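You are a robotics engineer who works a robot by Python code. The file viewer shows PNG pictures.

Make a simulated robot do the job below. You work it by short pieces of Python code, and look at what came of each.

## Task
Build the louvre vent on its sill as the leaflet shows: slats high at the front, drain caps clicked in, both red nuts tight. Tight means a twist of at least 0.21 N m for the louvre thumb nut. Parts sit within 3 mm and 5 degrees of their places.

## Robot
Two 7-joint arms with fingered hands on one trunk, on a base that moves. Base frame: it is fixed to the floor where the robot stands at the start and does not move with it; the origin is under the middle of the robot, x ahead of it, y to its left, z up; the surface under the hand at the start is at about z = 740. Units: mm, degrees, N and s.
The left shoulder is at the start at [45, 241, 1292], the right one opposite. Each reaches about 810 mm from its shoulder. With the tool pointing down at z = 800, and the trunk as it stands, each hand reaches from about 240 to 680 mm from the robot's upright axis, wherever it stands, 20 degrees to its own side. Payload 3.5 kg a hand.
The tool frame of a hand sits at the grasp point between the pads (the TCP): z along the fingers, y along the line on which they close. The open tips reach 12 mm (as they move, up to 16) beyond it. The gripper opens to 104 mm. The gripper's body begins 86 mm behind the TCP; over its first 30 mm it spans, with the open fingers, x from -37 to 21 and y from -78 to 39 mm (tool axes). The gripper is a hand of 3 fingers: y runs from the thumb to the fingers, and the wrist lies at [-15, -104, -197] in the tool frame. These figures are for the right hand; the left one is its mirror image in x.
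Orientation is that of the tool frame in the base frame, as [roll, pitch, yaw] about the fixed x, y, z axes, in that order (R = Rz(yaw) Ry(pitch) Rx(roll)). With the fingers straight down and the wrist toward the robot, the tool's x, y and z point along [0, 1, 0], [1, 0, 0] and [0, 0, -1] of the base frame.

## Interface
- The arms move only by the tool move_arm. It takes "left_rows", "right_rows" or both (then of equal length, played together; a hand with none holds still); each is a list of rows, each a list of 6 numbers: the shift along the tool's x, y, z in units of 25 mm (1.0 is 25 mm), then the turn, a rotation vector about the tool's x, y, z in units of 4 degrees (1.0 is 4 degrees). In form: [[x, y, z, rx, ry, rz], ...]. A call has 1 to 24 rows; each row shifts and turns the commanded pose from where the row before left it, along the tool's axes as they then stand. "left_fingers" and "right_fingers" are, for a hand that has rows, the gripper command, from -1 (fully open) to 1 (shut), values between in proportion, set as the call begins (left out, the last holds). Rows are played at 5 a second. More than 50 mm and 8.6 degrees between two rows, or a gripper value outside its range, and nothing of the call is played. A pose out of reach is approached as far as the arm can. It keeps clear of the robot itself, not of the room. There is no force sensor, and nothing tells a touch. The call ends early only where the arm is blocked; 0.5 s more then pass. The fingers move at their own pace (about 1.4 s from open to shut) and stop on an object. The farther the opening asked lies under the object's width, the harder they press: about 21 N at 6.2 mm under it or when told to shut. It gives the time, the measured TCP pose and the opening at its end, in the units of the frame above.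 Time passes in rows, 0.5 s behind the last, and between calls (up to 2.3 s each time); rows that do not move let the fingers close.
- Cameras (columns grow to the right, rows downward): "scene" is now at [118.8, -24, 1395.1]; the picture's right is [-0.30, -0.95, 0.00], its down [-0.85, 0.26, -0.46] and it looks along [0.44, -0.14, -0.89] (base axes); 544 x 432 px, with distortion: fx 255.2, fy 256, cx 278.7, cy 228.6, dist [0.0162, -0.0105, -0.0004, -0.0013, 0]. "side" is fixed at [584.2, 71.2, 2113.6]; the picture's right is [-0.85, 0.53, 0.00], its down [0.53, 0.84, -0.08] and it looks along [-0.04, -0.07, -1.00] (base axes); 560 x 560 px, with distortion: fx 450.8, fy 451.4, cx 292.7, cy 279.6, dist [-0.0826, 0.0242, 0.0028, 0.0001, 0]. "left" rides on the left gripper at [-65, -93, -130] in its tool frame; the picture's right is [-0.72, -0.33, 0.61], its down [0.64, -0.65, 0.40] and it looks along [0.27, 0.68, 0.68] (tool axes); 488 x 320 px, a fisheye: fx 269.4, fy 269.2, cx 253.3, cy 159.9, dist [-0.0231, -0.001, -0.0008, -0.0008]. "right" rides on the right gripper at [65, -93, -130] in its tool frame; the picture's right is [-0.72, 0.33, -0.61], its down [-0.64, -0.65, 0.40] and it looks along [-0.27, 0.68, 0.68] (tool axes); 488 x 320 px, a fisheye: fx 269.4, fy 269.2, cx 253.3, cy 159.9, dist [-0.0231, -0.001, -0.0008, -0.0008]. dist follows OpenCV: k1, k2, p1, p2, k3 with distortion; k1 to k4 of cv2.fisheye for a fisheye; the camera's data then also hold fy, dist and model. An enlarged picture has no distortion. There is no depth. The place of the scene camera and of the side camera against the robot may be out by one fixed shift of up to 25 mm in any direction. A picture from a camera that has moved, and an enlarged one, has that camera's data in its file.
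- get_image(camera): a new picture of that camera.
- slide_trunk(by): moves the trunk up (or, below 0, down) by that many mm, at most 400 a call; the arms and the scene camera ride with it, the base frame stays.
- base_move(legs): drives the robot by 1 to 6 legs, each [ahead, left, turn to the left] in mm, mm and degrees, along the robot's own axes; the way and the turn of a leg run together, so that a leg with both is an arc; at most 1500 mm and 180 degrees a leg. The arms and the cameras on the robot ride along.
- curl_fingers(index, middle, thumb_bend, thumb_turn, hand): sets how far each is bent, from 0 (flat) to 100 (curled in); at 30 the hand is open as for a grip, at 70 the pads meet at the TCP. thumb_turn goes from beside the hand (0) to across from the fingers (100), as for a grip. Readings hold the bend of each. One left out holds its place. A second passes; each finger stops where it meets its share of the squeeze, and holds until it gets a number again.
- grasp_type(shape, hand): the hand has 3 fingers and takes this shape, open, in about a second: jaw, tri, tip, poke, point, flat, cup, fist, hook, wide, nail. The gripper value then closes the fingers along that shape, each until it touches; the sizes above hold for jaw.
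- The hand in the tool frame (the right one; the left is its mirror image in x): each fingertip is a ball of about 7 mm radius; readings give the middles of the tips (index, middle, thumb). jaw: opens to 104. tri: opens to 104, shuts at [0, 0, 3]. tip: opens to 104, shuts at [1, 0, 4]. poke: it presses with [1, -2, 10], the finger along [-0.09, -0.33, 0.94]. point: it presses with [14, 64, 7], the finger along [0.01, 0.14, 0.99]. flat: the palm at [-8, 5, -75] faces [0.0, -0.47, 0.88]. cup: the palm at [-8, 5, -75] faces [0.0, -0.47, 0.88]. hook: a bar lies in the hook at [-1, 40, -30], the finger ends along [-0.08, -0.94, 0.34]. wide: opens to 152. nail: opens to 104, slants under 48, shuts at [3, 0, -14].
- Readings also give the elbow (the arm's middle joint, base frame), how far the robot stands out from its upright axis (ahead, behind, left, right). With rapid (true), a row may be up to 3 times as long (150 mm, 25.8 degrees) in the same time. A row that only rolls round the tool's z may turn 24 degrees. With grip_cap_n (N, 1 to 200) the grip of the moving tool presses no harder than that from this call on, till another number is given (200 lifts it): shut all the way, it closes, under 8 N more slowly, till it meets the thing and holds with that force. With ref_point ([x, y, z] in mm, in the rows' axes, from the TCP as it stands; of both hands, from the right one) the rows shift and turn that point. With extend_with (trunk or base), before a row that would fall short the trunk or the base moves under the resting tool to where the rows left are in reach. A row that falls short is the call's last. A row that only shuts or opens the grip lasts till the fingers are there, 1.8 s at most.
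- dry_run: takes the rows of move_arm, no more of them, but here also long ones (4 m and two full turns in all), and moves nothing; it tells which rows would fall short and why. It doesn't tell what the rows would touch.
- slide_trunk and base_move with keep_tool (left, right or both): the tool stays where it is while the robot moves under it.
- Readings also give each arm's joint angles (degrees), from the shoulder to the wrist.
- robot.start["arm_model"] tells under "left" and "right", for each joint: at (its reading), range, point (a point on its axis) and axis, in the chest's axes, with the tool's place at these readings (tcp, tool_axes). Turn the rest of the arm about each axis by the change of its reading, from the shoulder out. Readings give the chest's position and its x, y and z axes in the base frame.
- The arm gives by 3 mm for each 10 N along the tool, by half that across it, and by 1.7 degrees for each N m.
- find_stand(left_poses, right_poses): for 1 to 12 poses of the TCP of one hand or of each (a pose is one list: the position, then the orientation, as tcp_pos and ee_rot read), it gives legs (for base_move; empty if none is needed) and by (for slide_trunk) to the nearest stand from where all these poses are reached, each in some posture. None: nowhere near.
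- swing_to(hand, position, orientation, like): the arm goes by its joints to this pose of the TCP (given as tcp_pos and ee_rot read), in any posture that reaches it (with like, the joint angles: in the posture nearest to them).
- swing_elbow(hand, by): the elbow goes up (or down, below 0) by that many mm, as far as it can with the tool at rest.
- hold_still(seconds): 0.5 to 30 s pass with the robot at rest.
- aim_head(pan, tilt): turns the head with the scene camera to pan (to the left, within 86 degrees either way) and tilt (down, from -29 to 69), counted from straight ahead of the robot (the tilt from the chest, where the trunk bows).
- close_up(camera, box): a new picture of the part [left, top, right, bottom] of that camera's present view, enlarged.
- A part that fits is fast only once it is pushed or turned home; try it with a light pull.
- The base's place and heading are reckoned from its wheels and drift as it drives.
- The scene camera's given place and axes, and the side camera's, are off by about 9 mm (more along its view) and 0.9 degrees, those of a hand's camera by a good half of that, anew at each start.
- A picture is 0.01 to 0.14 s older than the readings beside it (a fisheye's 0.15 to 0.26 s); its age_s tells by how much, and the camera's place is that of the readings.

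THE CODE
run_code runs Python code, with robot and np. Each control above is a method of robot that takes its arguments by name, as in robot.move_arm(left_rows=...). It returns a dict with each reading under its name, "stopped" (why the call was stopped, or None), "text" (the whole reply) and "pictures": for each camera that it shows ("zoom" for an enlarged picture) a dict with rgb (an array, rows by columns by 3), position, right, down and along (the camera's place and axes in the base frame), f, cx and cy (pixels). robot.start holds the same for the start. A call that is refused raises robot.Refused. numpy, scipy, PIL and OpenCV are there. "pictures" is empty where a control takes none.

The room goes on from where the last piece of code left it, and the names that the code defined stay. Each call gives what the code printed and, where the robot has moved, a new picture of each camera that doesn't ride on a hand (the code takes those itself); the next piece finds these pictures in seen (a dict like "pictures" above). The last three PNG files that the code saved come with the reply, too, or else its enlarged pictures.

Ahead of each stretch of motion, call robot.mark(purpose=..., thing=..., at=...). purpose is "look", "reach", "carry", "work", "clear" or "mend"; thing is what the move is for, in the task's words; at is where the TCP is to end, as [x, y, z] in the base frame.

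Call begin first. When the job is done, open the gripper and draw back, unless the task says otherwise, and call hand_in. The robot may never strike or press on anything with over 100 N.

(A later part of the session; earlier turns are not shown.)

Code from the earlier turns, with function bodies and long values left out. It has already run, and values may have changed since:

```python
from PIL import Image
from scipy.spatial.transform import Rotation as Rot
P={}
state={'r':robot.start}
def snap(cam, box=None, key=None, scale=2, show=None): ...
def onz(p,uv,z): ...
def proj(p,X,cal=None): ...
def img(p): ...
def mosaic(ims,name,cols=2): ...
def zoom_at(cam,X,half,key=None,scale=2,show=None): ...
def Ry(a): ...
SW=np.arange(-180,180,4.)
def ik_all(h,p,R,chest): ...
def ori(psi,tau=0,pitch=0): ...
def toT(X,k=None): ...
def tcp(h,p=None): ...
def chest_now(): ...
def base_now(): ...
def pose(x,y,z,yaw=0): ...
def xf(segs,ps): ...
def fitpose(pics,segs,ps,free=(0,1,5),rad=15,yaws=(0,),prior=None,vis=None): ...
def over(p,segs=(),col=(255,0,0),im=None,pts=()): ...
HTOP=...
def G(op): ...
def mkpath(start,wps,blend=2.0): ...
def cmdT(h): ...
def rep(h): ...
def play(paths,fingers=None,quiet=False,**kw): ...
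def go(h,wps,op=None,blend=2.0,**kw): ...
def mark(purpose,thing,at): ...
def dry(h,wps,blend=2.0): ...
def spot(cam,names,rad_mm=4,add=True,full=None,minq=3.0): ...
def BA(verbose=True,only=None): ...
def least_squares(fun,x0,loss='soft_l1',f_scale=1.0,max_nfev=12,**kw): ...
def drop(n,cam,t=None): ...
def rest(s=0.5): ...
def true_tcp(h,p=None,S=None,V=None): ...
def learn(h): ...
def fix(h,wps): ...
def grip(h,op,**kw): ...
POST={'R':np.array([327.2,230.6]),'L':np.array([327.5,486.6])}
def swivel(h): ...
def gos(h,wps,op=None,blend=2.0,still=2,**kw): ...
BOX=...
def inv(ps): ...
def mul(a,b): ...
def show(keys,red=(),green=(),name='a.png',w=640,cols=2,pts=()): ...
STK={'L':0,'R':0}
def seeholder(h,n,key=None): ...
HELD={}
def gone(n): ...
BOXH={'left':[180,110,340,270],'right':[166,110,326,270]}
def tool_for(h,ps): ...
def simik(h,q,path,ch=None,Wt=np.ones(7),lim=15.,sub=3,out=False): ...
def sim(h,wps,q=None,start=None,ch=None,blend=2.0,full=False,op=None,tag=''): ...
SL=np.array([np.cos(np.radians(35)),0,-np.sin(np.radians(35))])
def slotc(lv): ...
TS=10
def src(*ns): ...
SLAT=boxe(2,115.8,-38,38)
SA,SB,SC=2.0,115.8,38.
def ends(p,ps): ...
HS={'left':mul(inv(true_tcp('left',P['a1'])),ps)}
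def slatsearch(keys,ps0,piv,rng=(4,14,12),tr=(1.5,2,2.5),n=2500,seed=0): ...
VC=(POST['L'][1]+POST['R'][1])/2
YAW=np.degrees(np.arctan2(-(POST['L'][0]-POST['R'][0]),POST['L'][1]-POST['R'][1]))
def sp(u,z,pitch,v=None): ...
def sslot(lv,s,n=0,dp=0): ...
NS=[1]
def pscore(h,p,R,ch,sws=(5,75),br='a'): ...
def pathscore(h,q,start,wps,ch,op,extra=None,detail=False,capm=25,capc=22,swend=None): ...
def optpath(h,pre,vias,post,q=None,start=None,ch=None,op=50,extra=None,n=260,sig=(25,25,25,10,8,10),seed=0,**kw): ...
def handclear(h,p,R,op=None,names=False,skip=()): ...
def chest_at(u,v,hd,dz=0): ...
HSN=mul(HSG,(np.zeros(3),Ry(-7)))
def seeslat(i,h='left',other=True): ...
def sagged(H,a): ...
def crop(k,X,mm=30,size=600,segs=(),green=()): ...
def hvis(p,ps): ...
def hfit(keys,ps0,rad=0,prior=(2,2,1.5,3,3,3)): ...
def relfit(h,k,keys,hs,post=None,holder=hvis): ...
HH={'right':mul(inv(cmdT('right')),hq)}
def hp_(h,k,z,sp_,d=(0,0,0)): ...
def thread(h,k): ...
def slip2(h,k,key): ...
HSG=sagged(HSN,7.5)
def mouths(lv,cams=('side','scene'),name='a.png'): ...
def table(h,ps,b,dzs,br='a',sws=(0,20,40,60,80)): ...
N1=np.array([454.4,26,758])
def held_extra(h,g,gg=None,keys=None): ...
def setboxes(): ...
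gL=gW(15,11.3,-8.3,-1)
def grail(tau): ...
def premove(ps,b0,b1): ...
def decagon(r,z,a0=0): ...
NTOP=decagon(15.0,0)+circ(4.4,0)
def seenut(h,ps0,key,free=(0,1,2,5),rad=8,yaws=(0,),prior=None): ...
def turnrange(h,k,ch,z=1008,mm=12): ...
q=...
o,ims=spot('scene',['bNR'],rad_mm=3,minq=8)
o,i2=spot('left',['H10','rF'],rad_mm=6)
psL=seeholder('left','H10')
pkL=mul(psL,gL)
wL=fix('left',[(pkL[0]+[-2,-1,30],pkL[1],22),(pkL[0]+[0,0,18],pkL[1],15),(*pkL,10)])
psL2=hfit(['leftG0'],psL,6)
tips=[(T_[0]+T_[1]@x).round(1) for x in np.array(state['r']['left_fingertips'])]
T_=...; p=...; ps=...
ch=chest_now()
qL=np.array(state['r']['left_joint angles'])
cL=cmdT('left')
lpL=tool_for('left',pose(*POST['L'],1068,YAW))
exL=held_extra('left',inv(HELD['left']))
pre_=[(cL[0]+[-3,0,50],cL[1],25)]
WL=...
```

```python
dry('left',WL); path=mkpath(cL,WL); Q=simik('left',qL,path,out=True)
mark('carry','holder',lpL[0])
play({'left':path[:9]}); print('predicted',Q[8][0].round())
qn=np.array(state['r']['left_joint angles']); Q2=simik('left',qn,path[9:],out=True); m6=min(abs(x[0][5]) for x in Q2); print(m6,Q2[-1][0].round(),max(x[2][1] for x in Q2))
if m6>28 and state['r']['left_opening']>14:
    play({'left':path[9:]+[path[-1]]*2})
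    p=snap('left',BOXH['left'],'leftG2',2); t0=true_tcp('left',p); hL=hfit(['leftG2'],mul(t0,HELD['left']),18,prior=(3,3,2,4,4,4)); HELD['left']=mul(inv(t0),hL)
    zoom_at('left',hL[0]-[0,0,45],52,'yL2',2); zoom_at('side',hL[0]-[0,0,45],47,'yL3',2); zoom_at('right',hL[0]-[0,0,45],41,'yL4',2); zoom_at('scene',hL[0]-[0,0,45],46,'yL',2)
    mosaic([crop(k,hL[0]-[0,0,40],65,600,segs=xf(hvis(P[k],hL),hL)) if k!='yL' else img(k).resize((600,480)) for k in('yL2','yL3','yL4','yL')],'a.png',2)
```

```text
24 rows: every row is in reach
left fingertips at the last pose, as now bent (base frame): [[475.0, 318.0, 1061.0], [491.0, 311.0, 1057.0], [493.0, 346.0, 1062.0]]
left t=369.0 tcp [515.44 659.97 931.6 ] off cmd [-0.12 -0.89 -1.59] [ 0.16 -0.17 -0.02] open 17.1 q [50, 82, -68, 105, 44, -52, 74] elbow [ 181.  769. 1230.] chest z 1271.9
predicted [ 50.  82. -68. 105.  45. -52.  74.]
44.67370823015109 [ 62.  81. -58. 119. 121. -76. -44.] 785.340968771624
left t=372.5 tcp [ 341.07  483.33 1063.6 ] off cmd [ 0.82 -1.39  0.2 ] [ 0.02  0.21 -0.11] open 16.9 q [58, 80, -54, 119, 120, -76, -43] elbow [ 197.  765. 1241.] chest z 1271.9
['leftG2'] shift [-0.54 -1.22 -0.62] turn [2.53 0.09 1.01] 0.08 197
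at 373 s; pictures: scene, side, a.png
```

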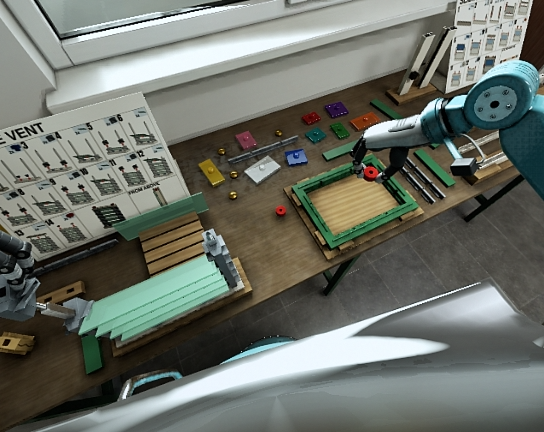

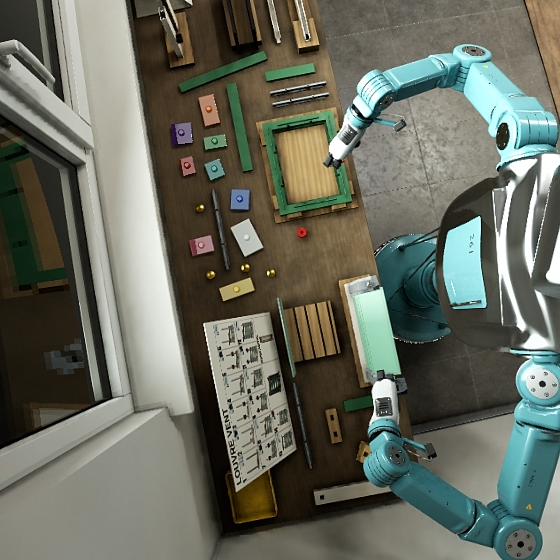

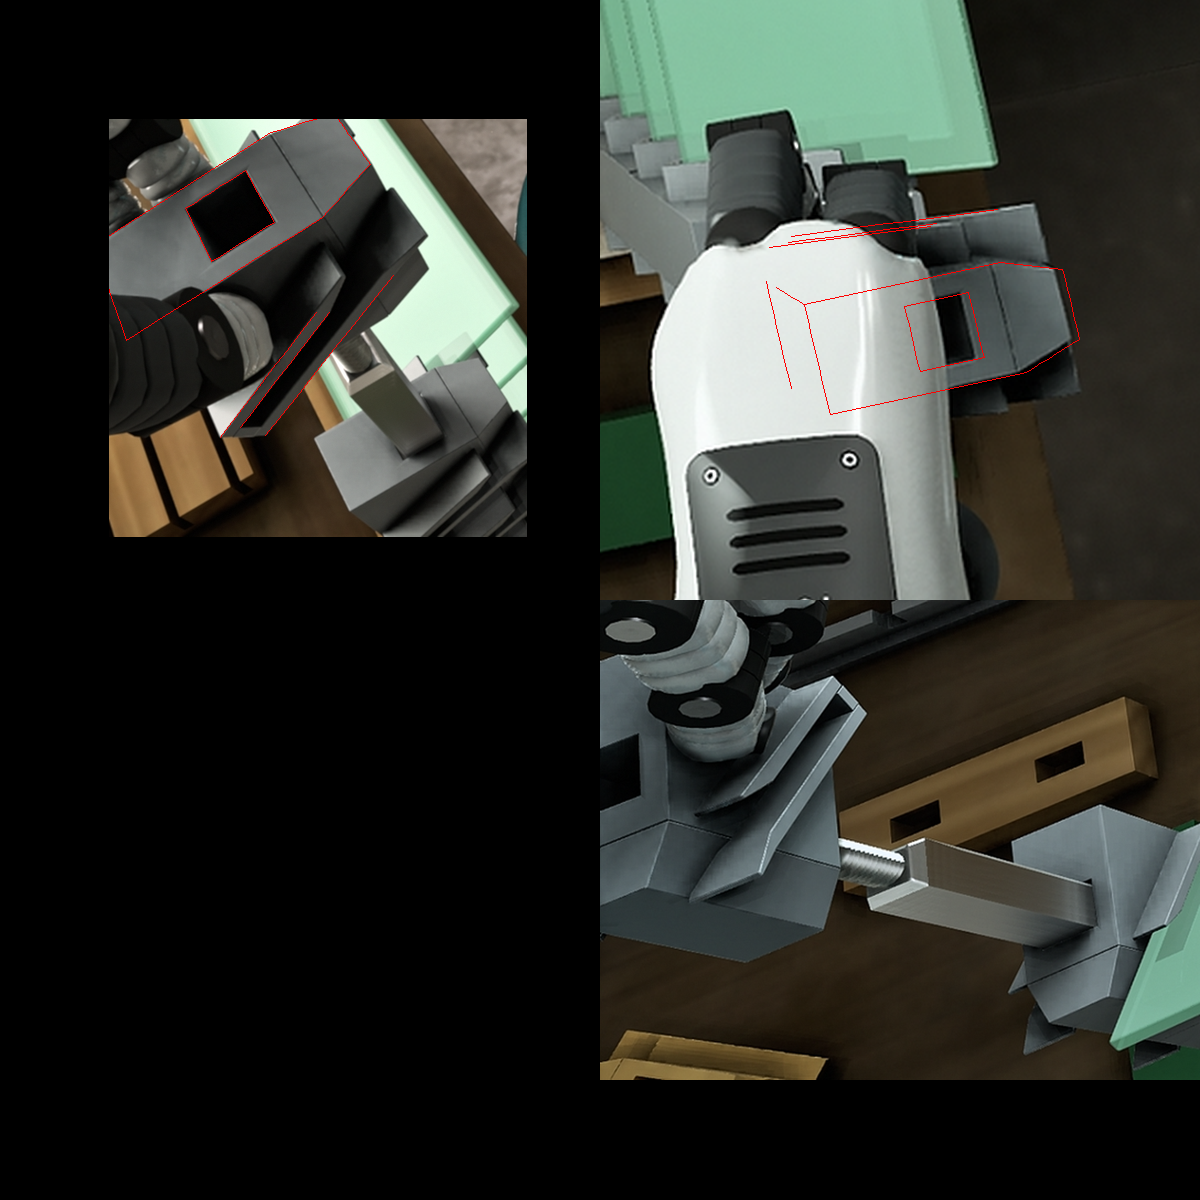

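```python
hs=hfit(['yL'],hL,10,prior=(2,2,2,3,3,3))
hL2=relfit('left','L',['yL','yL2'],hL); print(hL2[0],Rot.from_matrix(hL2[1]).as_rotvec(degrees=True))
ps,e,c=fitpose(['yL3'],[HTOP[i] for i in(2,3,4,7,8,9)],hL,free=(0,1),rad=8); print('side',ps[0],e,c)
```

```text
['yL'] shift [ 2.45  0.66 -1.9 ] turn [-2.44 -1.18  0.77] 0.07 130
  yL scene post [-1.23  0.13 -0.63] holder [ 1.29 -0.81  0.21] rel [ 2.52 -0.94  0.84] 0.04 70 0.15 111
  yL2 left post [-2.05 -1.47  0.52] holder [ 0.02 -0.01  0.01] rel [ 2.07  1.46 -0.51] 0.07 56 0.06 278
  holder correction [ 2.85  0.64 -0.99] res [-1.8  0.7 -0.7  1.7 -0.7  0.7]
[ 329.95  485.55 1066.22] [2.53 0.28 0.63]
side [ 328.79  484.45 1067.21] 0.13065707556717554 28
at 373 s; pictures: b.png
```

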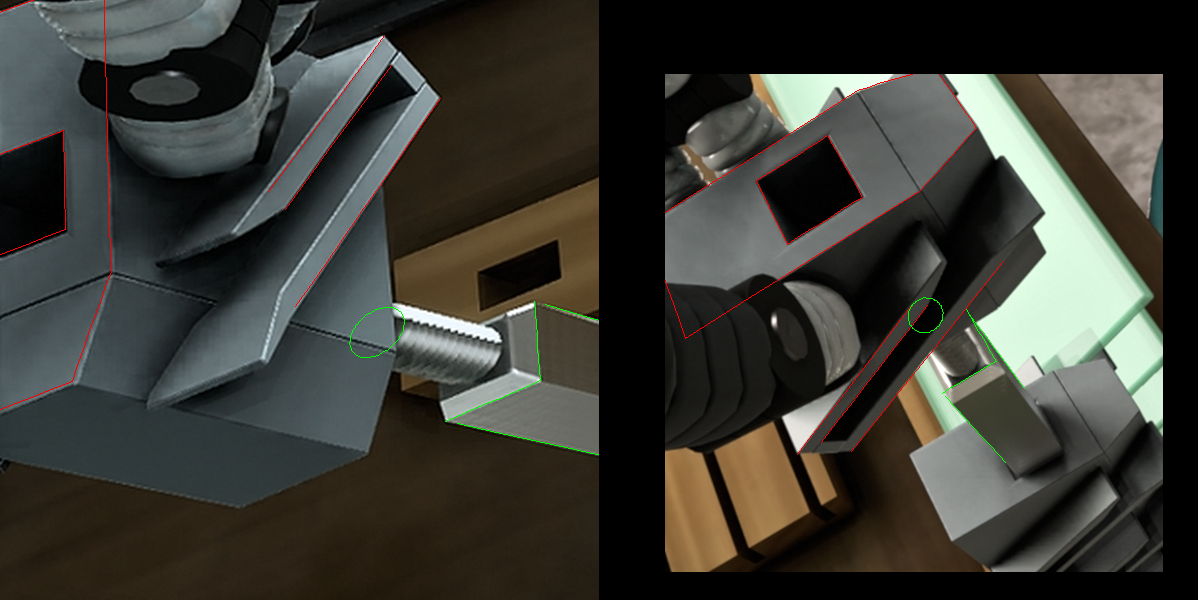

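```python
hL2=(np.array([329.8,485.5,1066.4]),Rot.from_rotvec([0.9,-0.2,0.8],degrees=True).as_matrix())
HH['left']=mul(inv(cmdT('left')),hL2)
mark('carry','holder',hp_('left','L',937.4,1)[0])
gos('left',thread('left','L'),still=1,blend=1.5); sL,okL=slip2('left','L','leftP')
if okL:
    gos('left',[hp_('left','L',947,16),hp_('left','L',937.8,4)],still=1,blend=1.5); sL,okL=slip2('left','L','leftP')
zoom_at('scene',(*POST['L'],960),46,'x1',2)
mosaic([over('leftP',xf(HTOP,sL)).resize((700,700)),crop('x1',np.r_[POST['L'],960],60,700)],'a.png',2)
```

```text
left t=374.6 tcp [ 339.07  485.25 1018.3 ] off cmd [ 1.14 -0.24  0.32] [0.25 0.22 0.32] open 17.2 q [56, 80, -61, 117, 118, -71, -49] elbow [ 196.  768. 1236.] chest z 1274.7
['leftP'] shift [ 0.03  0.3  -0.09] turn [-0.54 -0.44 -1.13] 0.09 196
left top [ 325.67  486.47 1022.02] off cmd [ 1.14 -0.24  0.32]
left t=376.1 tcp [339.07 486.1  976.5 ] off cmd [ 1.14  0.62 -0.28] [0.25 0.32 0.32] open 17.1 q [52, 78, -63, 115, 115, -66, -53] elbow [ 199.  762. 1224.] chest z 1274.7
['leftP'] shift [1.03 2.11 2.08] turn [-0.36 -2.37 -0.27] 0.1 181
left top [326.67 489.18 982.34] off cmd [ 1.14  0.62 -0.28]
at 376 s; pictures: scene, side, a.png
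```

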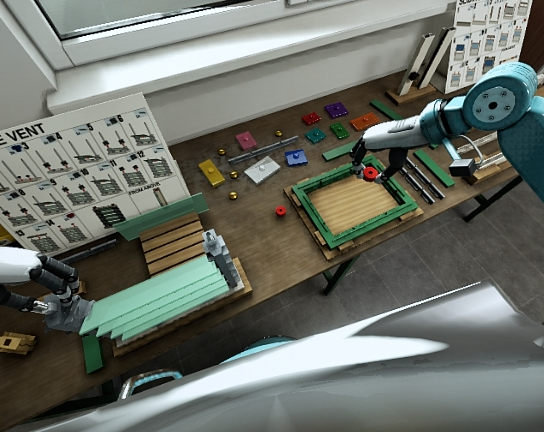

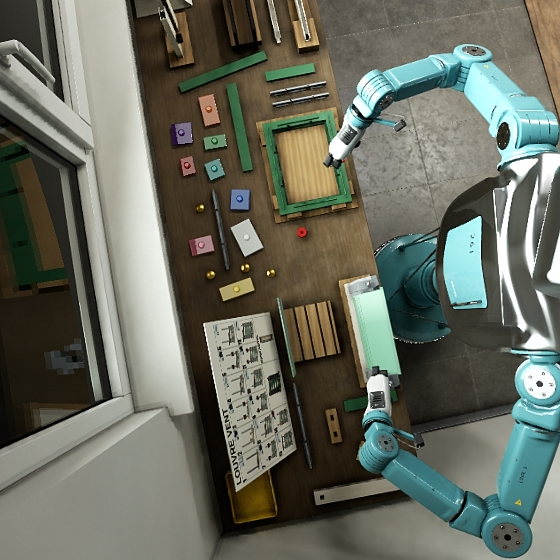

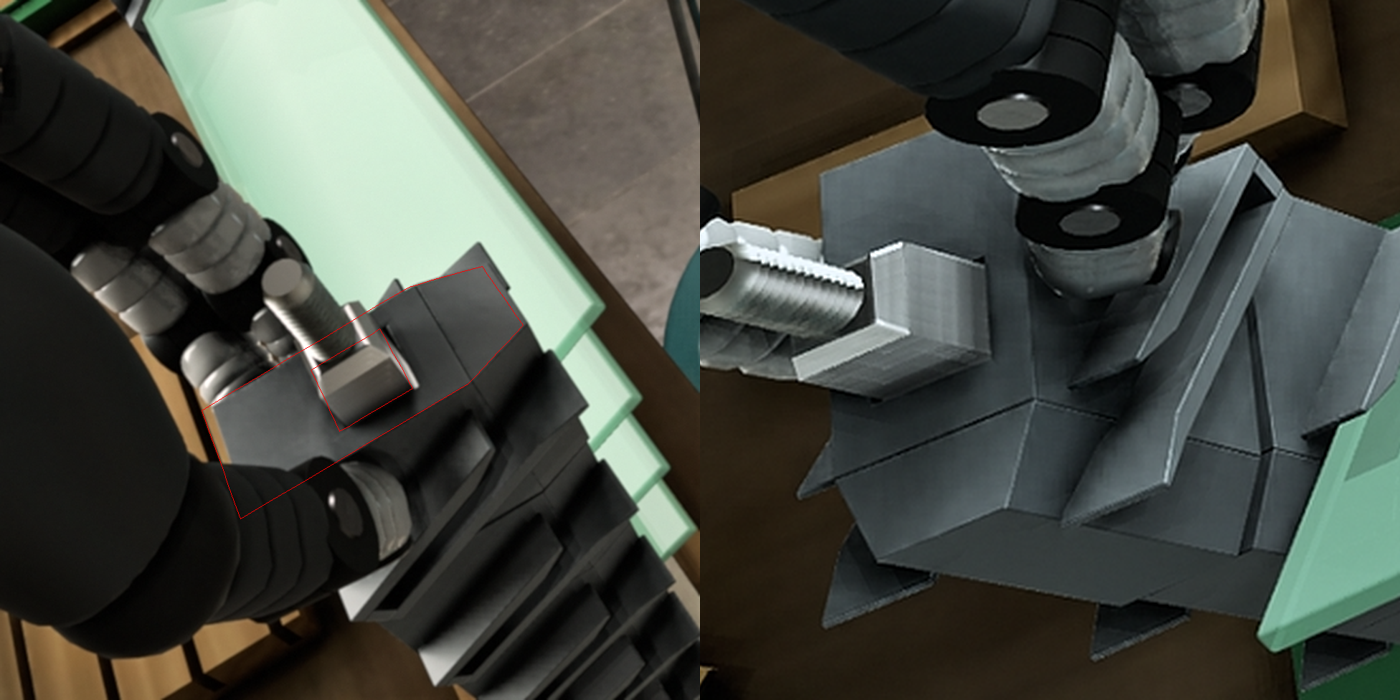

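```python
p=snap('side',None,'sfull',1)
CAB=onz(p,np.array([(490,302),(480,318),(479,333),(490,343),(510,351),(535,353),(558,352.)]),3); print(CAB.round())
P7=[('left',*mul(sp(335,979.4+46,55),inv(HSG)),(45,90)),('left',*mul(sslot(5,-52,15),inv(HSG)),(45,90)),('left',*mul(sslot(5,25),inv(HSG)),(45,90))]+[('left',*mul(pose(327,VC,z,-90),grail(0)),(0,90)) for z in(1040,996)]
res=[]
for u in(-230,-200,-170,-140):
    for v in (200,230,260):
        for hd in (5,12,20):
            for dz in (-20,30):
                ch_=chest_at(u,v,hd,dz); s=[round(pscore(*x[:3],ch_,x[3],'a')) for x in P7]+[round(pscore('right',N1,ori(0),ch_,(0,80)))]
                if min(s)<17: continue
                tr=[turnrange(*x,ch_) for x in (('right','R'),('right','L'),('left','L'))]
                if None in tr: continue
                res.append((min(s),u,v,hd,dz,s,tr,round(np.linalg.norm(CAB[:,:2]-[u,v],axis=1).min())))
res.sort(key=lambda r:-r[0]); [print(r) for r in res[:24]];
```

```text
[[-396.  395.    3.]
 [-331.  459.    3.]
 [-310.  526.    3.]
 [-352.  583.    3.]
 [-439.  640.    3.]
 [-557.  674.    3.]
 [-669.  694.    3.]]
(33, -170, 200, 20, 30, [46, 33, 41, 38, 37, 41], [(-40, 180), (20, 80), (-80, 100)], 298)
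(33, -170, 230, 20, 30, [47, 34, 45, 33, 33, 41], [(-40, 200), (20, 100), (-80, 100)], 280)
(31, -140, 260, 20, 30, [42, 31, 45, 32, 31, 43], [(-20, 200), (0, 120), (-100, 80)], 276)
(30, -230, 200, 20, -20, [48, 33, 47, 31, 30, 38], [(-40, 160), (40, 80), (-60, 80)], 256)
(29, -140, 230, 20, 30, [41, 29, 48, 37, 36, 44], [(-20, 200), (0, 120), (-100, 80)], 298)
(28, -200, 200, 20, 30, [47, 38, 37, 34, 33, 28], [(-40, 160), (40, 80), (-60, 80)], 276)
(28, -200, 230, 20, -20, [42, 28, 47, 31, 30, 49], [(-20, 180), (0, 100), (-80, 80)], 256)
(28, -200, 230, 20, 30, [44, 39, 42, 30, 29, 28], [(-40, 180), (20, 80), (-60, 80)], 256)
(28, -170, 230, 12, 30, [40, 29, 49, 40, 43, 28], [(-40, 160), (40, 60), (-100, 80)], 280)
(28, -170, 260, 20, 30, [43, 35, 42, 29, 28, 40], [(-40, 200), (0, 120), (-80, 80)], 256)
(28, -140, 200, 20, 30, [40, 28, 43, 41, 41, 45], [(-20, 200), (20, 100), (-100, 100)], 321)
(27, -200, 200, 20, -20, [41, 27, 48, 35, 35, 49], [(-20, 160), (20, 80), (-60, 100)], 276)
(27, -170, 260, 12, 30, [42, 30, 49, 38, 39, 27], [(-40, 180), (20, 80), (-100, 80)], 256)
(26, -230, 230, 20, -20, [44, 34, 43, 26, 26, 38], [(-40, 160), (20, 80), (-60, 60)], 234)
(26, -200, 260, 20, -20, [43, 30, 42, 26, 26, 48], [(-40, 180), (0, 100), (-80, 80)], 238)
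(26, -140, 260, 12, 30, [36, 26, 46, 34, 38, 40], [(-40, 180), (20, 100), (-120, 80)], 276)
(25, -170, 260, 20, -20, [37, 25, 44, 29, 29, 51], [(-20, 180), (-20, 120), (-100, 60)], 256)
(25, -140, 230, 12, 30, [35, 25, 45, 36, 40, 41], [(-40, 180), (40, 80), (-120, 80)], 298)
(24, -200, 260, 12, -20, [37, 24, 44, 35, 37, 38], [(-40, 160), (20, 80), (-100, 80)], 238)
(24, -200, 260, 20, 30, [40, 40, 38, 25, 24, 27], [(-60, 180), (0, 100), (-60, 80)], 238)
(23, -170, 230, 20, -20, [36, 23, 43, 34, 34, 51], [(-20, 180), (0, 100), (-100, 80)], 280)
(23, -140, 260, 5, 30, [32, 23, 42, 31, 35, 29], [(-40, 180), (60, 60), (-160, 80)], 276)
(22, -230, 260, 20, -20, [40, 35, 39, 22, 22, 37], [(-40, 160), (0, 100), (-60, 60)], 214)
(22, -200, 230, 12, -20, [35, 22, 42, 37, 41, 38], [(-40, 160), (40, 60), (-100, 80)], 256)
at 376 s; pictures: none, as the robot has not moved
```

```python
S7=(-170,230,20); STK['L']=5; setboxes(); ch=chest_now(); cL=cmdT('left'); qL=np.array(state['r']['left_joint angles'])
oL=(cL[0]+[42,2,14],cL[1]); qL1=simik('left',qL,mkpath(cL,[(*oL,20)])); us=560.3; preL=(np.array([us-2,329,852.]),ori(0,TS))
cand=[]
for sd,v in enumerate(([(480,420,950,-50,5,-5)],[(450,440,970,-65,5,0),(520,360,900,-20,10,-5)])):
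    W,qe=optpath('left',[],v,[(preL[0]+[-6,3,22],preL[1]),(*preL,30)],q=qL1,start=oL,ch=ch,op=25,n=260,seed=sd,sig=(15,15,15,8,6,8)); cand.append((W,qe)); sim('left',W,q=qL1,start=oL,op=25)
```

```text
left score 5.6 {'m': 39, 'q6': 50, 'post': 23, 'torso': 258, 'wall': 75, 'hand': 19, 'err': 0, 'rows': 14, 'jump': 13} vias [[506, 368, 917, -52, 10, -7]] q [49, 34, -67, 89, 22, -59, 73] 221
 left 14 rows; margin 39 (j4) min|q6| 50 err 0.0 {'stackL': 19, 'slats': 19, 'armL': 17} q [49, 34, -67, 89, 22, -59, 72] elbow [ 292.  601. 1090.]
left score 5.6 {'m': 39, 'q6': 43, 'post': 23, 'torso': 258, 'wall': 75, 'hand': 19, 'err': 0, 'rows': 14, 'jump': 16} vias [[469, 424, 947, -66, 15, 3], [505, 378, 901, -45, 13, -2]] q [49, 34, -67, 89, 22, -59, 73] 255
 left 14 rows; margin 39 (j4) min|q6| 43 err 0.0 {'stackL': 19, 'slats': 19, 'armL': 17} q [49, 34, -67, 89, 22, -59, 72] elbow [ 292.  601. 1090.]
at 376 s; pictures: none, as the robot has not moved
```

```python
b=base_now(); table('left',((us,329,809),ori(0,TS)),b,(-19,),sws=(48,60,72,84,96,108))
s=ik_all('left',np.array([us,329,809.]),ori(0,TS),ch)
for sw in (60,72,84,96,108): i=np.argmin(abs(SW-sw)); print(sw,s['el'][i].round(),s['wr'].round())
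sim('left',[((us,329,809),ori(0,TS))],q=cand[0][1],op=16); print(swivel('left'))
```

```text
-19 476 [33, 24, -45, 82, 12, -57, 56] m47 p-41 | [40, 28, -57, 82, 16, -55, 66] m51 p-22 | [47, 32, -70, 82, 19, -53, 75] m55 p-3 | [56, 33, -84, 82, 22, -50, 85] m56 p17 | [65, 33, -99, 82, 24, -47, 95] m48 p35 | [74, 31, -113, 82, 25, -43, 106] m34 p51
60 [ 269.  579. 1056.] [ 456.  378. 1001.]
72 [ 290.  589. 1081.] [ 456.  378. 1001.]
84 [ 311.  592. 1109.] [ 456.  378. 1001.]
96 [ 330.  588. 1137.] [ 456.  378. 1001.]
108 [ 347.  577. 1165.] [ 456.  378. 1001.]
 left 3 rows; margin 54 (j2) min|q6| 53 err 0.0 {'slats': 0, 'armL': -7, 'leaf0': 19, 'leaf1': 26} q [46, 31, -68, 81, 19, -53, 73] elbow [ 287.  588. 1077.]
84.0
at 376 s; pictures: none, as the robot has not moved
```

```python
hi=(np.array([us-6,331,872.]),ori(0,TS)); WL=[(np.array([495,385,935.]),ori(-50,10,-6)),(*hi,35)]; qe=sim('left',WL,q=qL1,start=oL,op=25)
mark('clear','holder',oL[0])
play({'left':[cL]*2+mkpath(cL,[(*oL,20)],1.0)},{'left':G(38)})
mark('reach','slat',(us,328.3,809))
go('left',WL,op=16); state['op']=16
s=ik_all('left',*tcp('left'),chest_now()); i=np.argmin(abs(SW-96)); up=s['el'][i][2]-toT(state['r']['left_elbow'])[2]; print(swivel('left'),up)
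if up>10: r=robot.swing_elbow(hand='left',by=float(up)); state['r']=r; rep('left')
rest(0.5); sim('left',[((us,329,809),ori(0,TS))],op=16)
S1=seeslat(5,other=False); MO=mouths(5,name='b.png')
```

```text
left 14 rows; margin 39 (j4) min|q6| 51 err 0.0 {'stackL': 18, 'armL': 29} q [49, 36, -66, 93, 24, -62, 72] elbow [ 293.  609. 1097.]
left t=378.7 tcp [380.05 487.67 989.1 ] off cmd [ 0.13  0.19 -1.68] [0.25 0.32 0.32] open 36.0 q [55, 72, -61, 105, 115, -74, -54] elbow [ 223.  747. 1210.] chest z 1274.7
left t=382.0 tcp [553.49 331.98 870.2 ] off cmd [-0.81  0.98 -1.8 ] [-0.    0.2   0.14] open 15.8 q [51, 36, -68, 93, 25, -62, 74] elbow [ 298.  611. 1100.] chest z 1271.2
72.0 69.08831373143607
left t=383.1 tcp [553.12 330.13 870.8 ] off cmd [-1.18 -0.87 -1.2 ] [0.1  0.2  0.04] open 15.8 q [71, 38, -97, 93, 30, -54, 92] elbow [ 331.  614. 1164.] chest z 1273.4
 left 4 rows; margin 49 (j3) min|q6| 47 err 0.0 {'slats': 0, 'leaf0': 19, 'leaf1': 26} q [65, 33, -98, 81, 24, -47, 94] elbow [ 330.  589. 1134.]
search [-0.62 -1.2   0.54 -0.15  1.85  0.5 ] 719
slat [561.19 324.23 782.18] [3.12 2.02 1.8 ] 0.06 125 top [562.56 322.18 820.1 ]
R side off [-0.46  0.56] yaw 0.9 taper end v -116.6 0.16 62
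R scene off [-0.79  0.22] yaw 1.0 taper end v -116.9 0.11 74
L side off [-0.58  0.21] yaw -1.5 taper end v 117.5 0.16 56
L scene off [-1.23 -0.13] yaw -1.9 taper end v 117.3 0.21 98
at 384 s; pictures: scene, side, a.png, b.png
```

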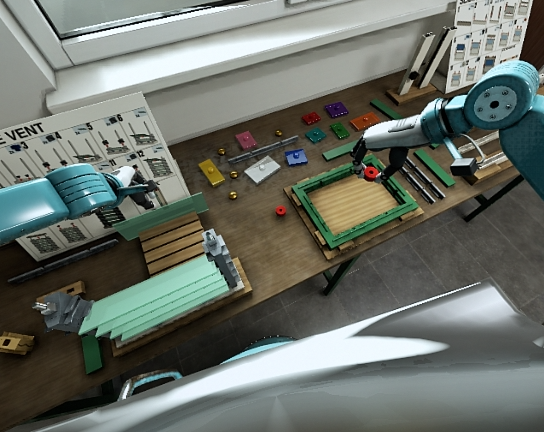

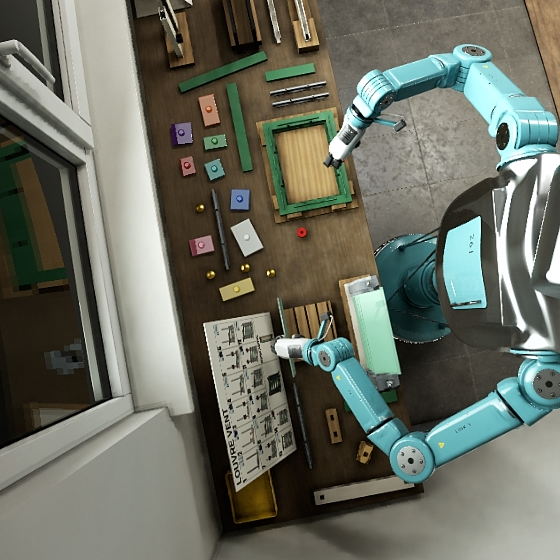

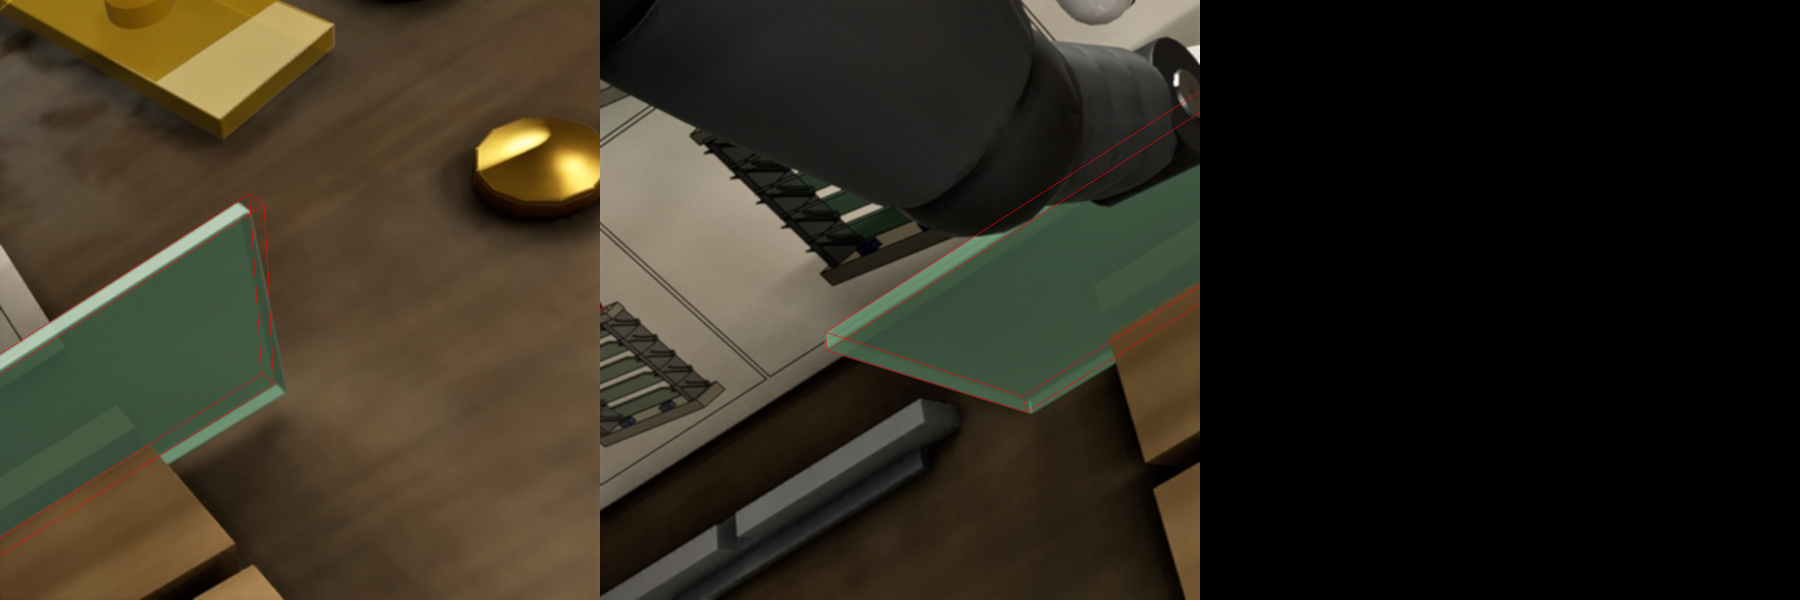

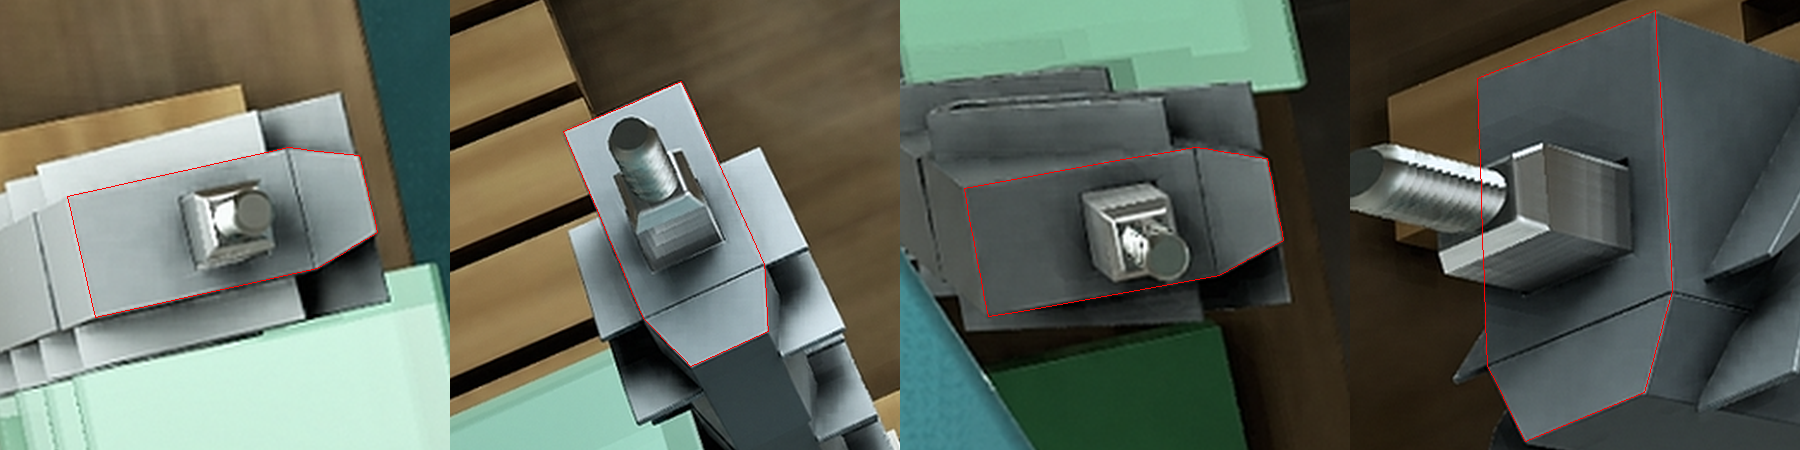

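```python
zoom_at('side',(us,328,800),75,'a3',2); best=[]
for du in (-1.5,0,1.5):
    for lean in (0,2,4):
        p0=(np.array([us+du+lean*0.66,327.6,781.8]),Ry(lean)); ps,e,c=fitpose(['a1','a2'],None,p0,free=(0,1,2,4,5),rad=0,vis=ends,prior=(1,1,0.6,1.5,0.3)); best.append((-c,e,ps))
best.sort(key=lambda x:x[:2])
for c,e,ps in best[:4]: print(-c,round(e,2),ps[0],Rot.from_matrix(ps[1]).as_rotvec(degrees=True),ps[0]+ps[1]@[0,0,38])
S1=best[0][2]; show(['a1','a2','a3'],xf(SLAT,S1),name='a.png',w=600,cols=3)
```

```text
155 0.1 [559.95 327.61 782.58] [ 0.    3.64 -0.03] [562.36 327.61 820.5 ]
155 0.1 [559.95 327.61 782.58] [ 0.    3.64 -0.03] [562.36 327.61 820.51]
125 0.09 [559.2  327.71 780.66] [0.   1.32 0.05] [560.08 327.71 818.65]
125 0.1 [561.12 327.14 783.47] [ 0.    0.95 -0.08] [561.76 327.14 821.46]
at 384 s; pictures: a.png
```

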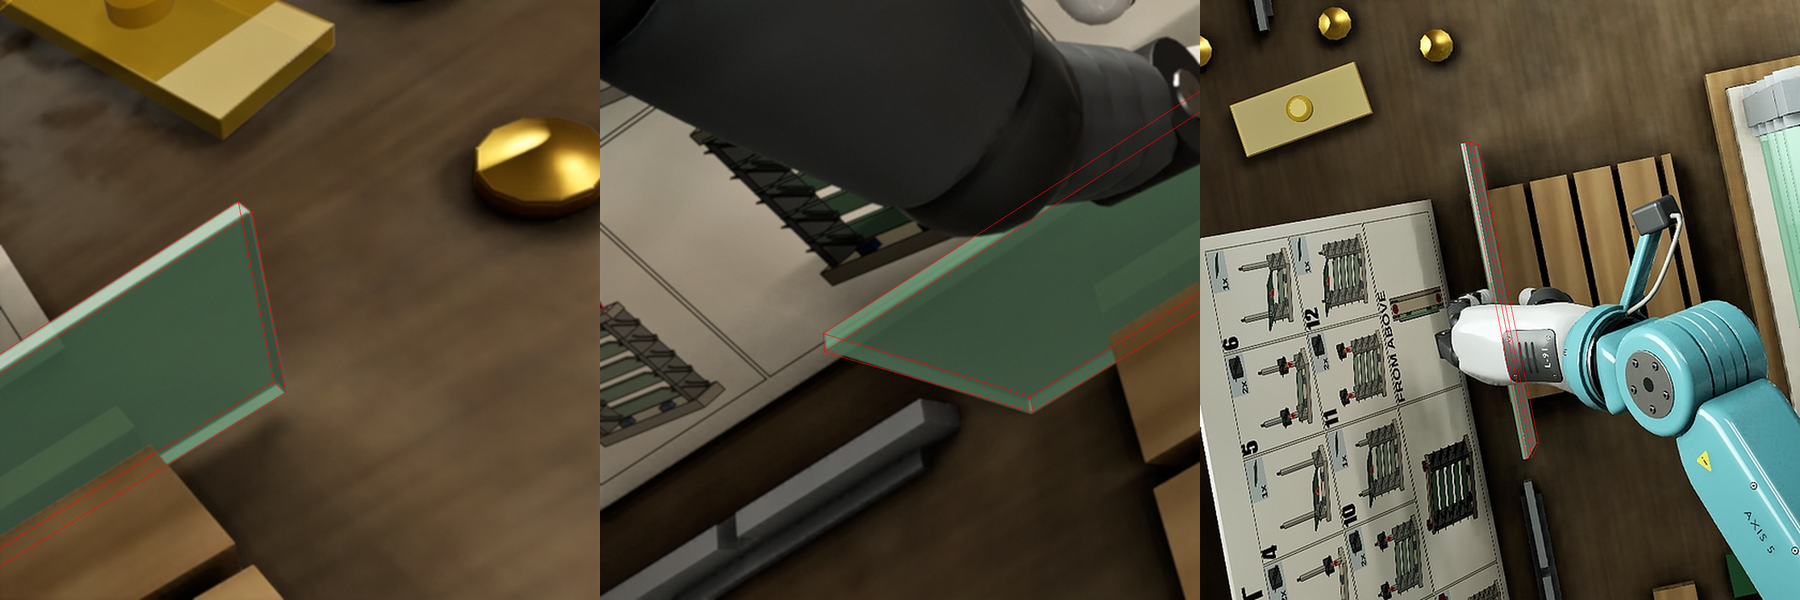

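```python
learn('left'); h='left'; v=S1[0][1]+0.8
path=mkpath(cmdT(h),fix(h,[((561,v,834),ori(0,TS),22),((560.5,v,820),ori(0,TS),10),((559.5,v,809.5),ori(0,TS),8)]),1.5)
play({h:path},quiet=True); print(state['r'][h+'_fingertips'],state['r']['left_joint angles'])
c=fix(h,[((558.5,v,809),ori(0,TS))])[0]
play({h:[cmdT(h),c,c,c]},{h:1.0},grip_cap_n=200); print(state['r'][h+'_fingertips'])
mark('carry','slat',slotc(5)-SL*41)
gos(h,[(c[0]+[0,0,12],c[1],8),(c[0]+[0,0,40],c[1],20)],blend=1.5,still=2); print(state['r'][h+'_fingertips'])
t0=true_tcp(h); ps0=mul(t0,HSN)
for k,y in zip(('a1','a2'),(-112,112)): zoom_at(h,ps0[0]+ps0[1]@[0,y,5],60,k,2)
t0=true_tcp(h,P['a1']); ps0=mul(t0,HSN); ps=slatsearch(['a1','a2'],ps0,t0[0]+t0[1]@[0,0,3.4],rng=(3,8,8),tr=(1.5,2.5,2.5))
ps,e,c=fitpose(['a1','a2'],None,ps,free=(0,1,2,3,4,5),rad=0,vis=ends,prior=(1,1,1,2,2,2)); print('in hand',ps[0]-t0[0],np.degrees(Rot.from_matrix(ps[1]).as_rotvec()),round(e,2),c)
HS[h]=mul(inv(t0),ps); show(['a1','a2'],xf(SLAT,ps),name='b.png',w=700); print('right',state['r']['right_opening'],state['r']['right_fingertips'])
```

```text
left true-cmd [-1.43 -0.52 -2.07] [ 0.1   0.33 -0.03]
[[-6.0, 14.8, 4.1], [11.2, 14.5, 3.1], [-0.3, -16.4, 2.0]] [65.2, 33.2, -98.0, 81.8, 24.5, -46.6, 94.2]
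left t=386.5 tcp [560.05 329.33 809.6 ] off cmd [ 0.12  0.4  -1.47] [-0.1   0.14 -0.12] open 0.2 q [65, 33, -98, 82, 24, -47, 94] elbow [ 331.  592. 1132.] chest z 1271.5
[[-6.8, 4.9, 5.3], [9.9, 6.0, 3.5], [-0.1, -6.7, 3.3]]
left t=388.0 tcp [559.18 329.64 850.2 ] off cmd [-0.75  0.72 -0.87] [-0.1   0.24 -0.13] open 0.2 q [70, 36, -98, 89, 28, -51, 93] elbow [ 335.  603. 1156.] chest z 1271.7
[[-5.8, 4.7, 4.1], [9.7, 6.4, 3.8], [-0.1, -6.7, 3.3]]
search [ 0.96 -2.75 -2.38 -0.08 -0.56 -7.57] 828
in hand [ -1.68  -0.49 -30.43] [-0.18  0.78 -4.84] 0.08 159
right 17.8 [[6.1, 12.5, 3.5], [-11.9, 15.3, 4.1], [1.7, -19.2, 3.5]]
at 388 s; pictures: scene, side, b.png
```

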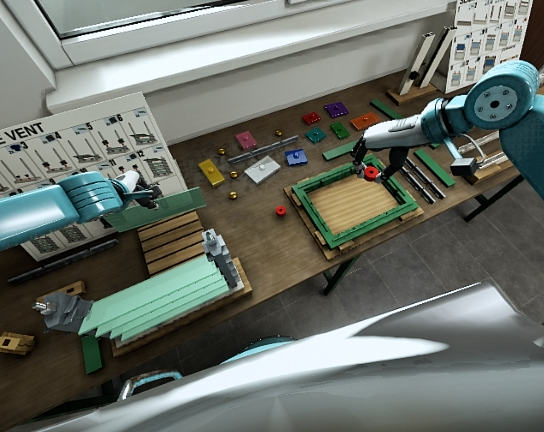

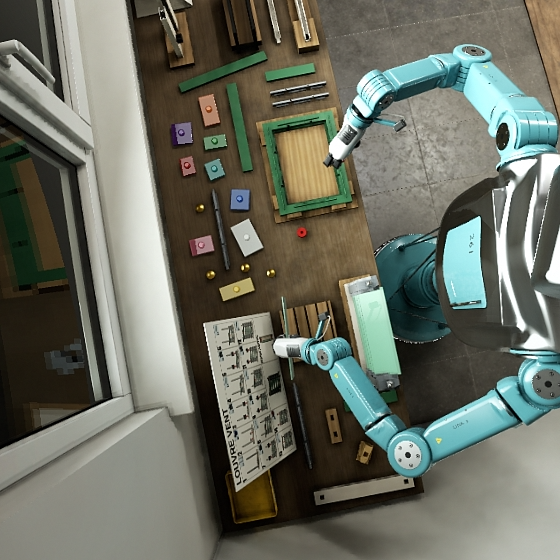

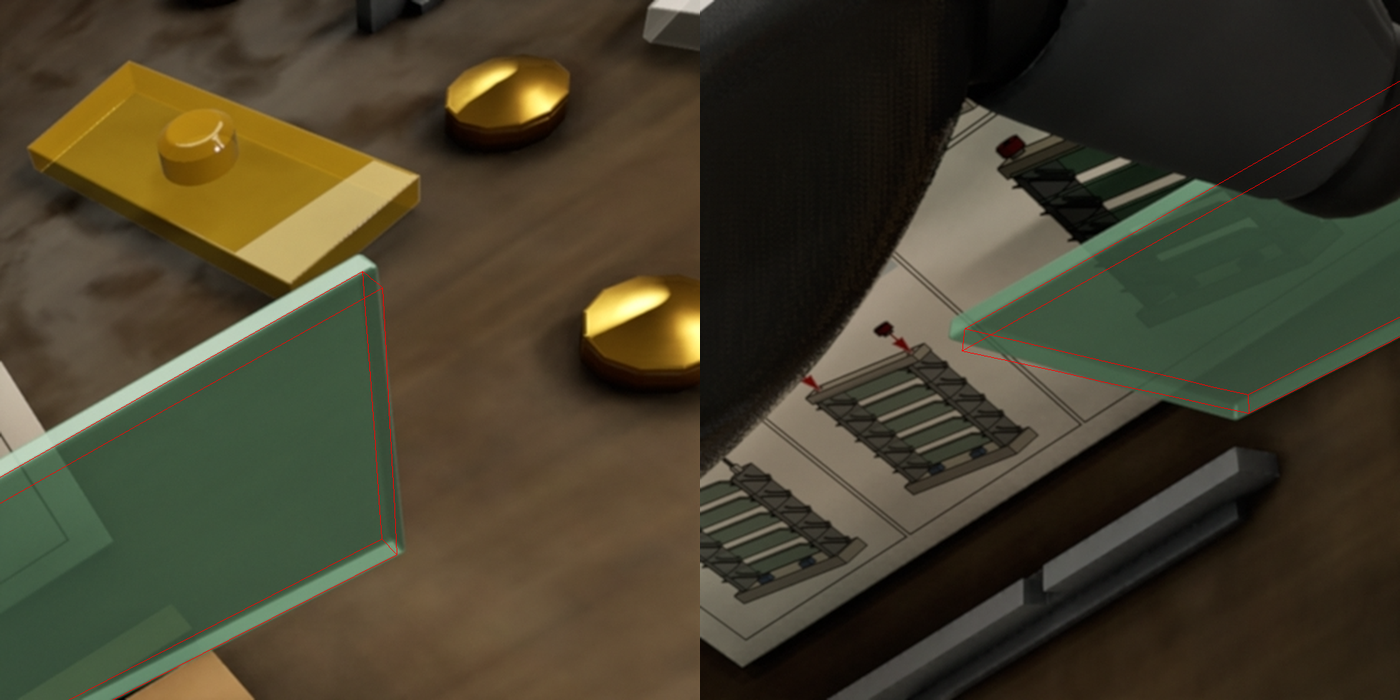

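```python
def slatfit(ps0,keys=('a1','a2'),piv=None,n=14,seed=0,tr=(1,1,2),ro=(0.6,2.5,1.2)):
    rs=np.random.RandomState(seed); best=[]
    for i in range(n):
        p0=(ps0[0]+ps0[1]@(rs.randn(3)*tr*(i>0)),ps0[1]@Rot.from_rotvec(rs.randn(3)*ro*(i>0),degrees=True).as_matrix())
        q,e,c=fitpose(list(keys),None,p0,free=(0,1,2,3,4,5),rad=0,vis=ends,prior=(1.5,1.5,1.5,2,2,2)); best.append((-c*(1-min(e,0.5)),c,e,q))
    best.sort(key=lambda x:x[0]); print([(x[1],round(x[2],2)) for x in best[:4]]); return best[0][3]
ps=slatfit((ps[0]+[0.5,0,3],ps[1])); print('in hand',ps[0]-t0[0],Rot.from_matrix(ps[1]).as_rotvec(degrees=True)); HS['left']=mul(inv(t0),ps)
show(['a1','a2'],xf(SLAT,ps),name='b.png',w=700)
ps2,t=seenut('right',mul(true_tcp('right'),HELD['right']),'rN2',free=(0,1,2,3,4,5),prior=(2,2,1,3,3,5),yaws=(-6,0,6),rad=12)
over('rN2',xf(NTOP+decagon(15,-12),ps2)).resize((800,800),Image.LANCZOS).save('a.png')
```

```text
[(154, 0.07), (154, 0.11), (148, 0.08), (157, 0.19)]
in hand [ -1.06  -0.33 -25.91] [-0.48 -0.27 -5.13]
right nut [ 327.58 -108.36  985.32] moved [-0.12  0.02 -0.01] [-0.49 -2.93 -3.77] 0.12 85 tips [array([ 4.3, 17.3, -4. ]), array([16.9,  4.1, -4.6]), array([-19.2,  -4.4,  -4. ])]
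at 388 s; pictures: b.png, a.png
```

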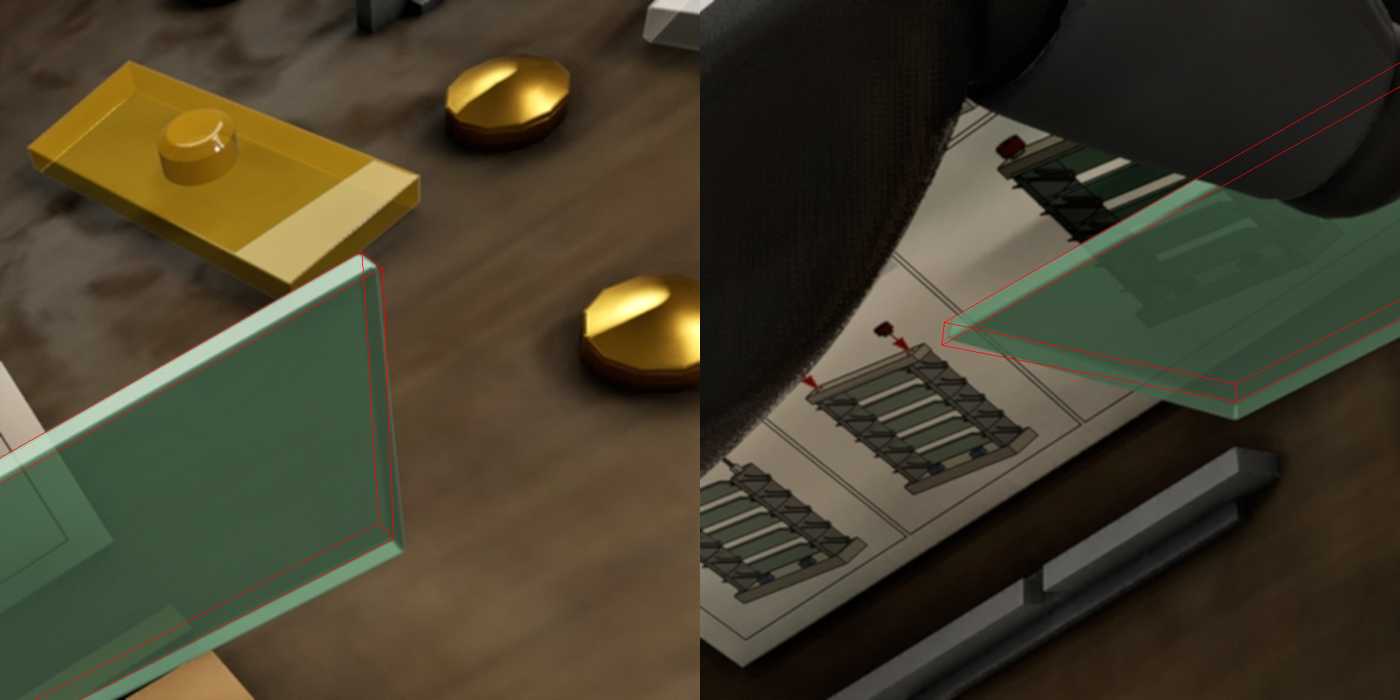

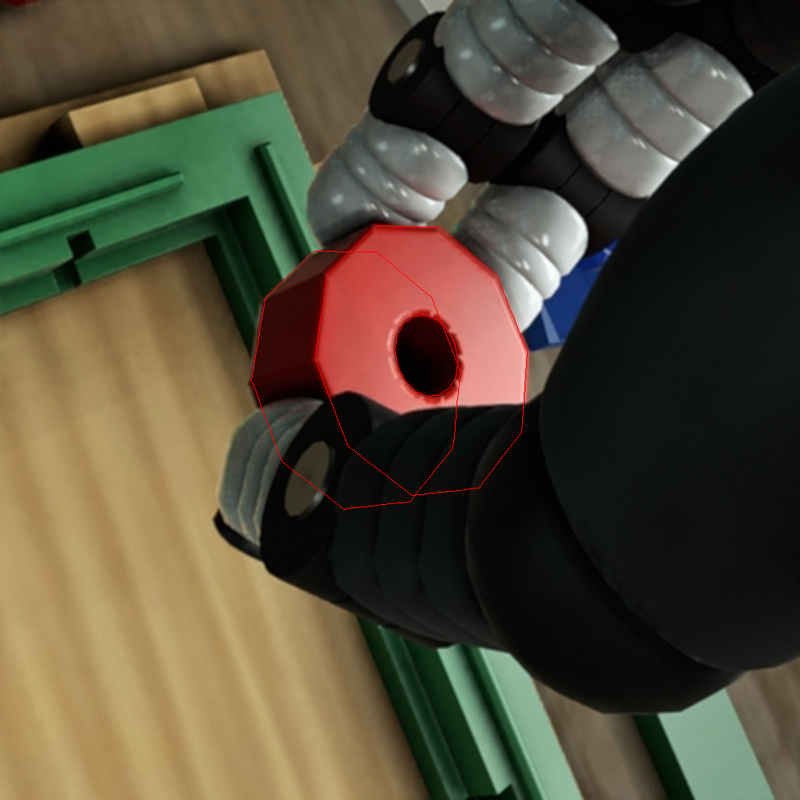

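```python
sc=img('a1').width/700
obs=[('a1',(361,255),(2,-SB,38)),('a1',(377,265),(-2,-SB,38)),('a1',(404,550),(-2,-SB,-38)),('a2',(251,322),(2,SB,38)),('a2',(250,337),(-2,SB,38)),('a2',(538,420),(-2,SB,-38))]
def cornerfit(obs,ps0,sc):
    def mk(x): return ps0[0]+x[:3],Rot.from_rotvec(x[3:],degrees=True).as_matrix()@ps0[1]
    def res(x):
        t,R=mk(x); return np.concatenate([proj(P[k],t+R@np.array(X,float))-np.array(uv)*sc for k,uv,X in obs])
    s=least_squares(res,np.zeros(6)); print(s.x.round(2),s.fun.round(1)); return mk(s.x)
q=cornerfit(obs,ps,sc); ps,e,c=fitpose(['a1','a2'],None,q,free=(0,1,2,3,4,5),rad=0,vis=ends,prior=(1,1,1,1,1,1)); print('in hand',ps[0]-t0[0],Rot.from_matrix(ps[1]).as_rotvec(degrees=True),e,c); HS['left']=mul(inv(t0),ps)
show(['a1','a2'],xf(SLAT,ps),name='b.png',w=700)
NS[0]=4; BOX.pop('slats',None); b=base_now(); qL=np.array(state['r']['left_joint angles'])
# riding along: the slat's pose before the drive that ends just behind/above the slots afterwards
for tgt in (sp(400,1075,30),sp(380,1075,40),sp(340,1075,50)):
    T_=mul(tgt,inv(sagged(HS['left'],5))); pm=premove(T_,b,S7); print(tgt[0],'->',pm[0].round(),handclear('left',*pm,2,True)); sim('left',[(*pm,30)],op=2)
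```

```text
Traceback (most recent call last):
  File "code241", line 8, in <module>
    q=cornerfit(obs,ps,sc); ps,e,c=fitpose(['a1','a2'],None,q,free=(0,1,2,3,4,5),rad=0,vis=ends,prior=(1,1,1,1,1,1)); print('in hand',ps[0]-t0[0],Rot.from_matrix(ps[1]).as_rotvec(degrees=True),e,c); HS['left']=mul(inv(t0),ps)
  File "code241", line 7, in cornerfit
    s=least_squares(res,np.zeros(6)); print(s.x.round(2),s.fun.round(1)); return mk(s.x)
                                                         ^^^^^
AttributeError: 'Sol' object has no attribute 'fun'
at 388 s; pictures: none, as the robot has not moved
```

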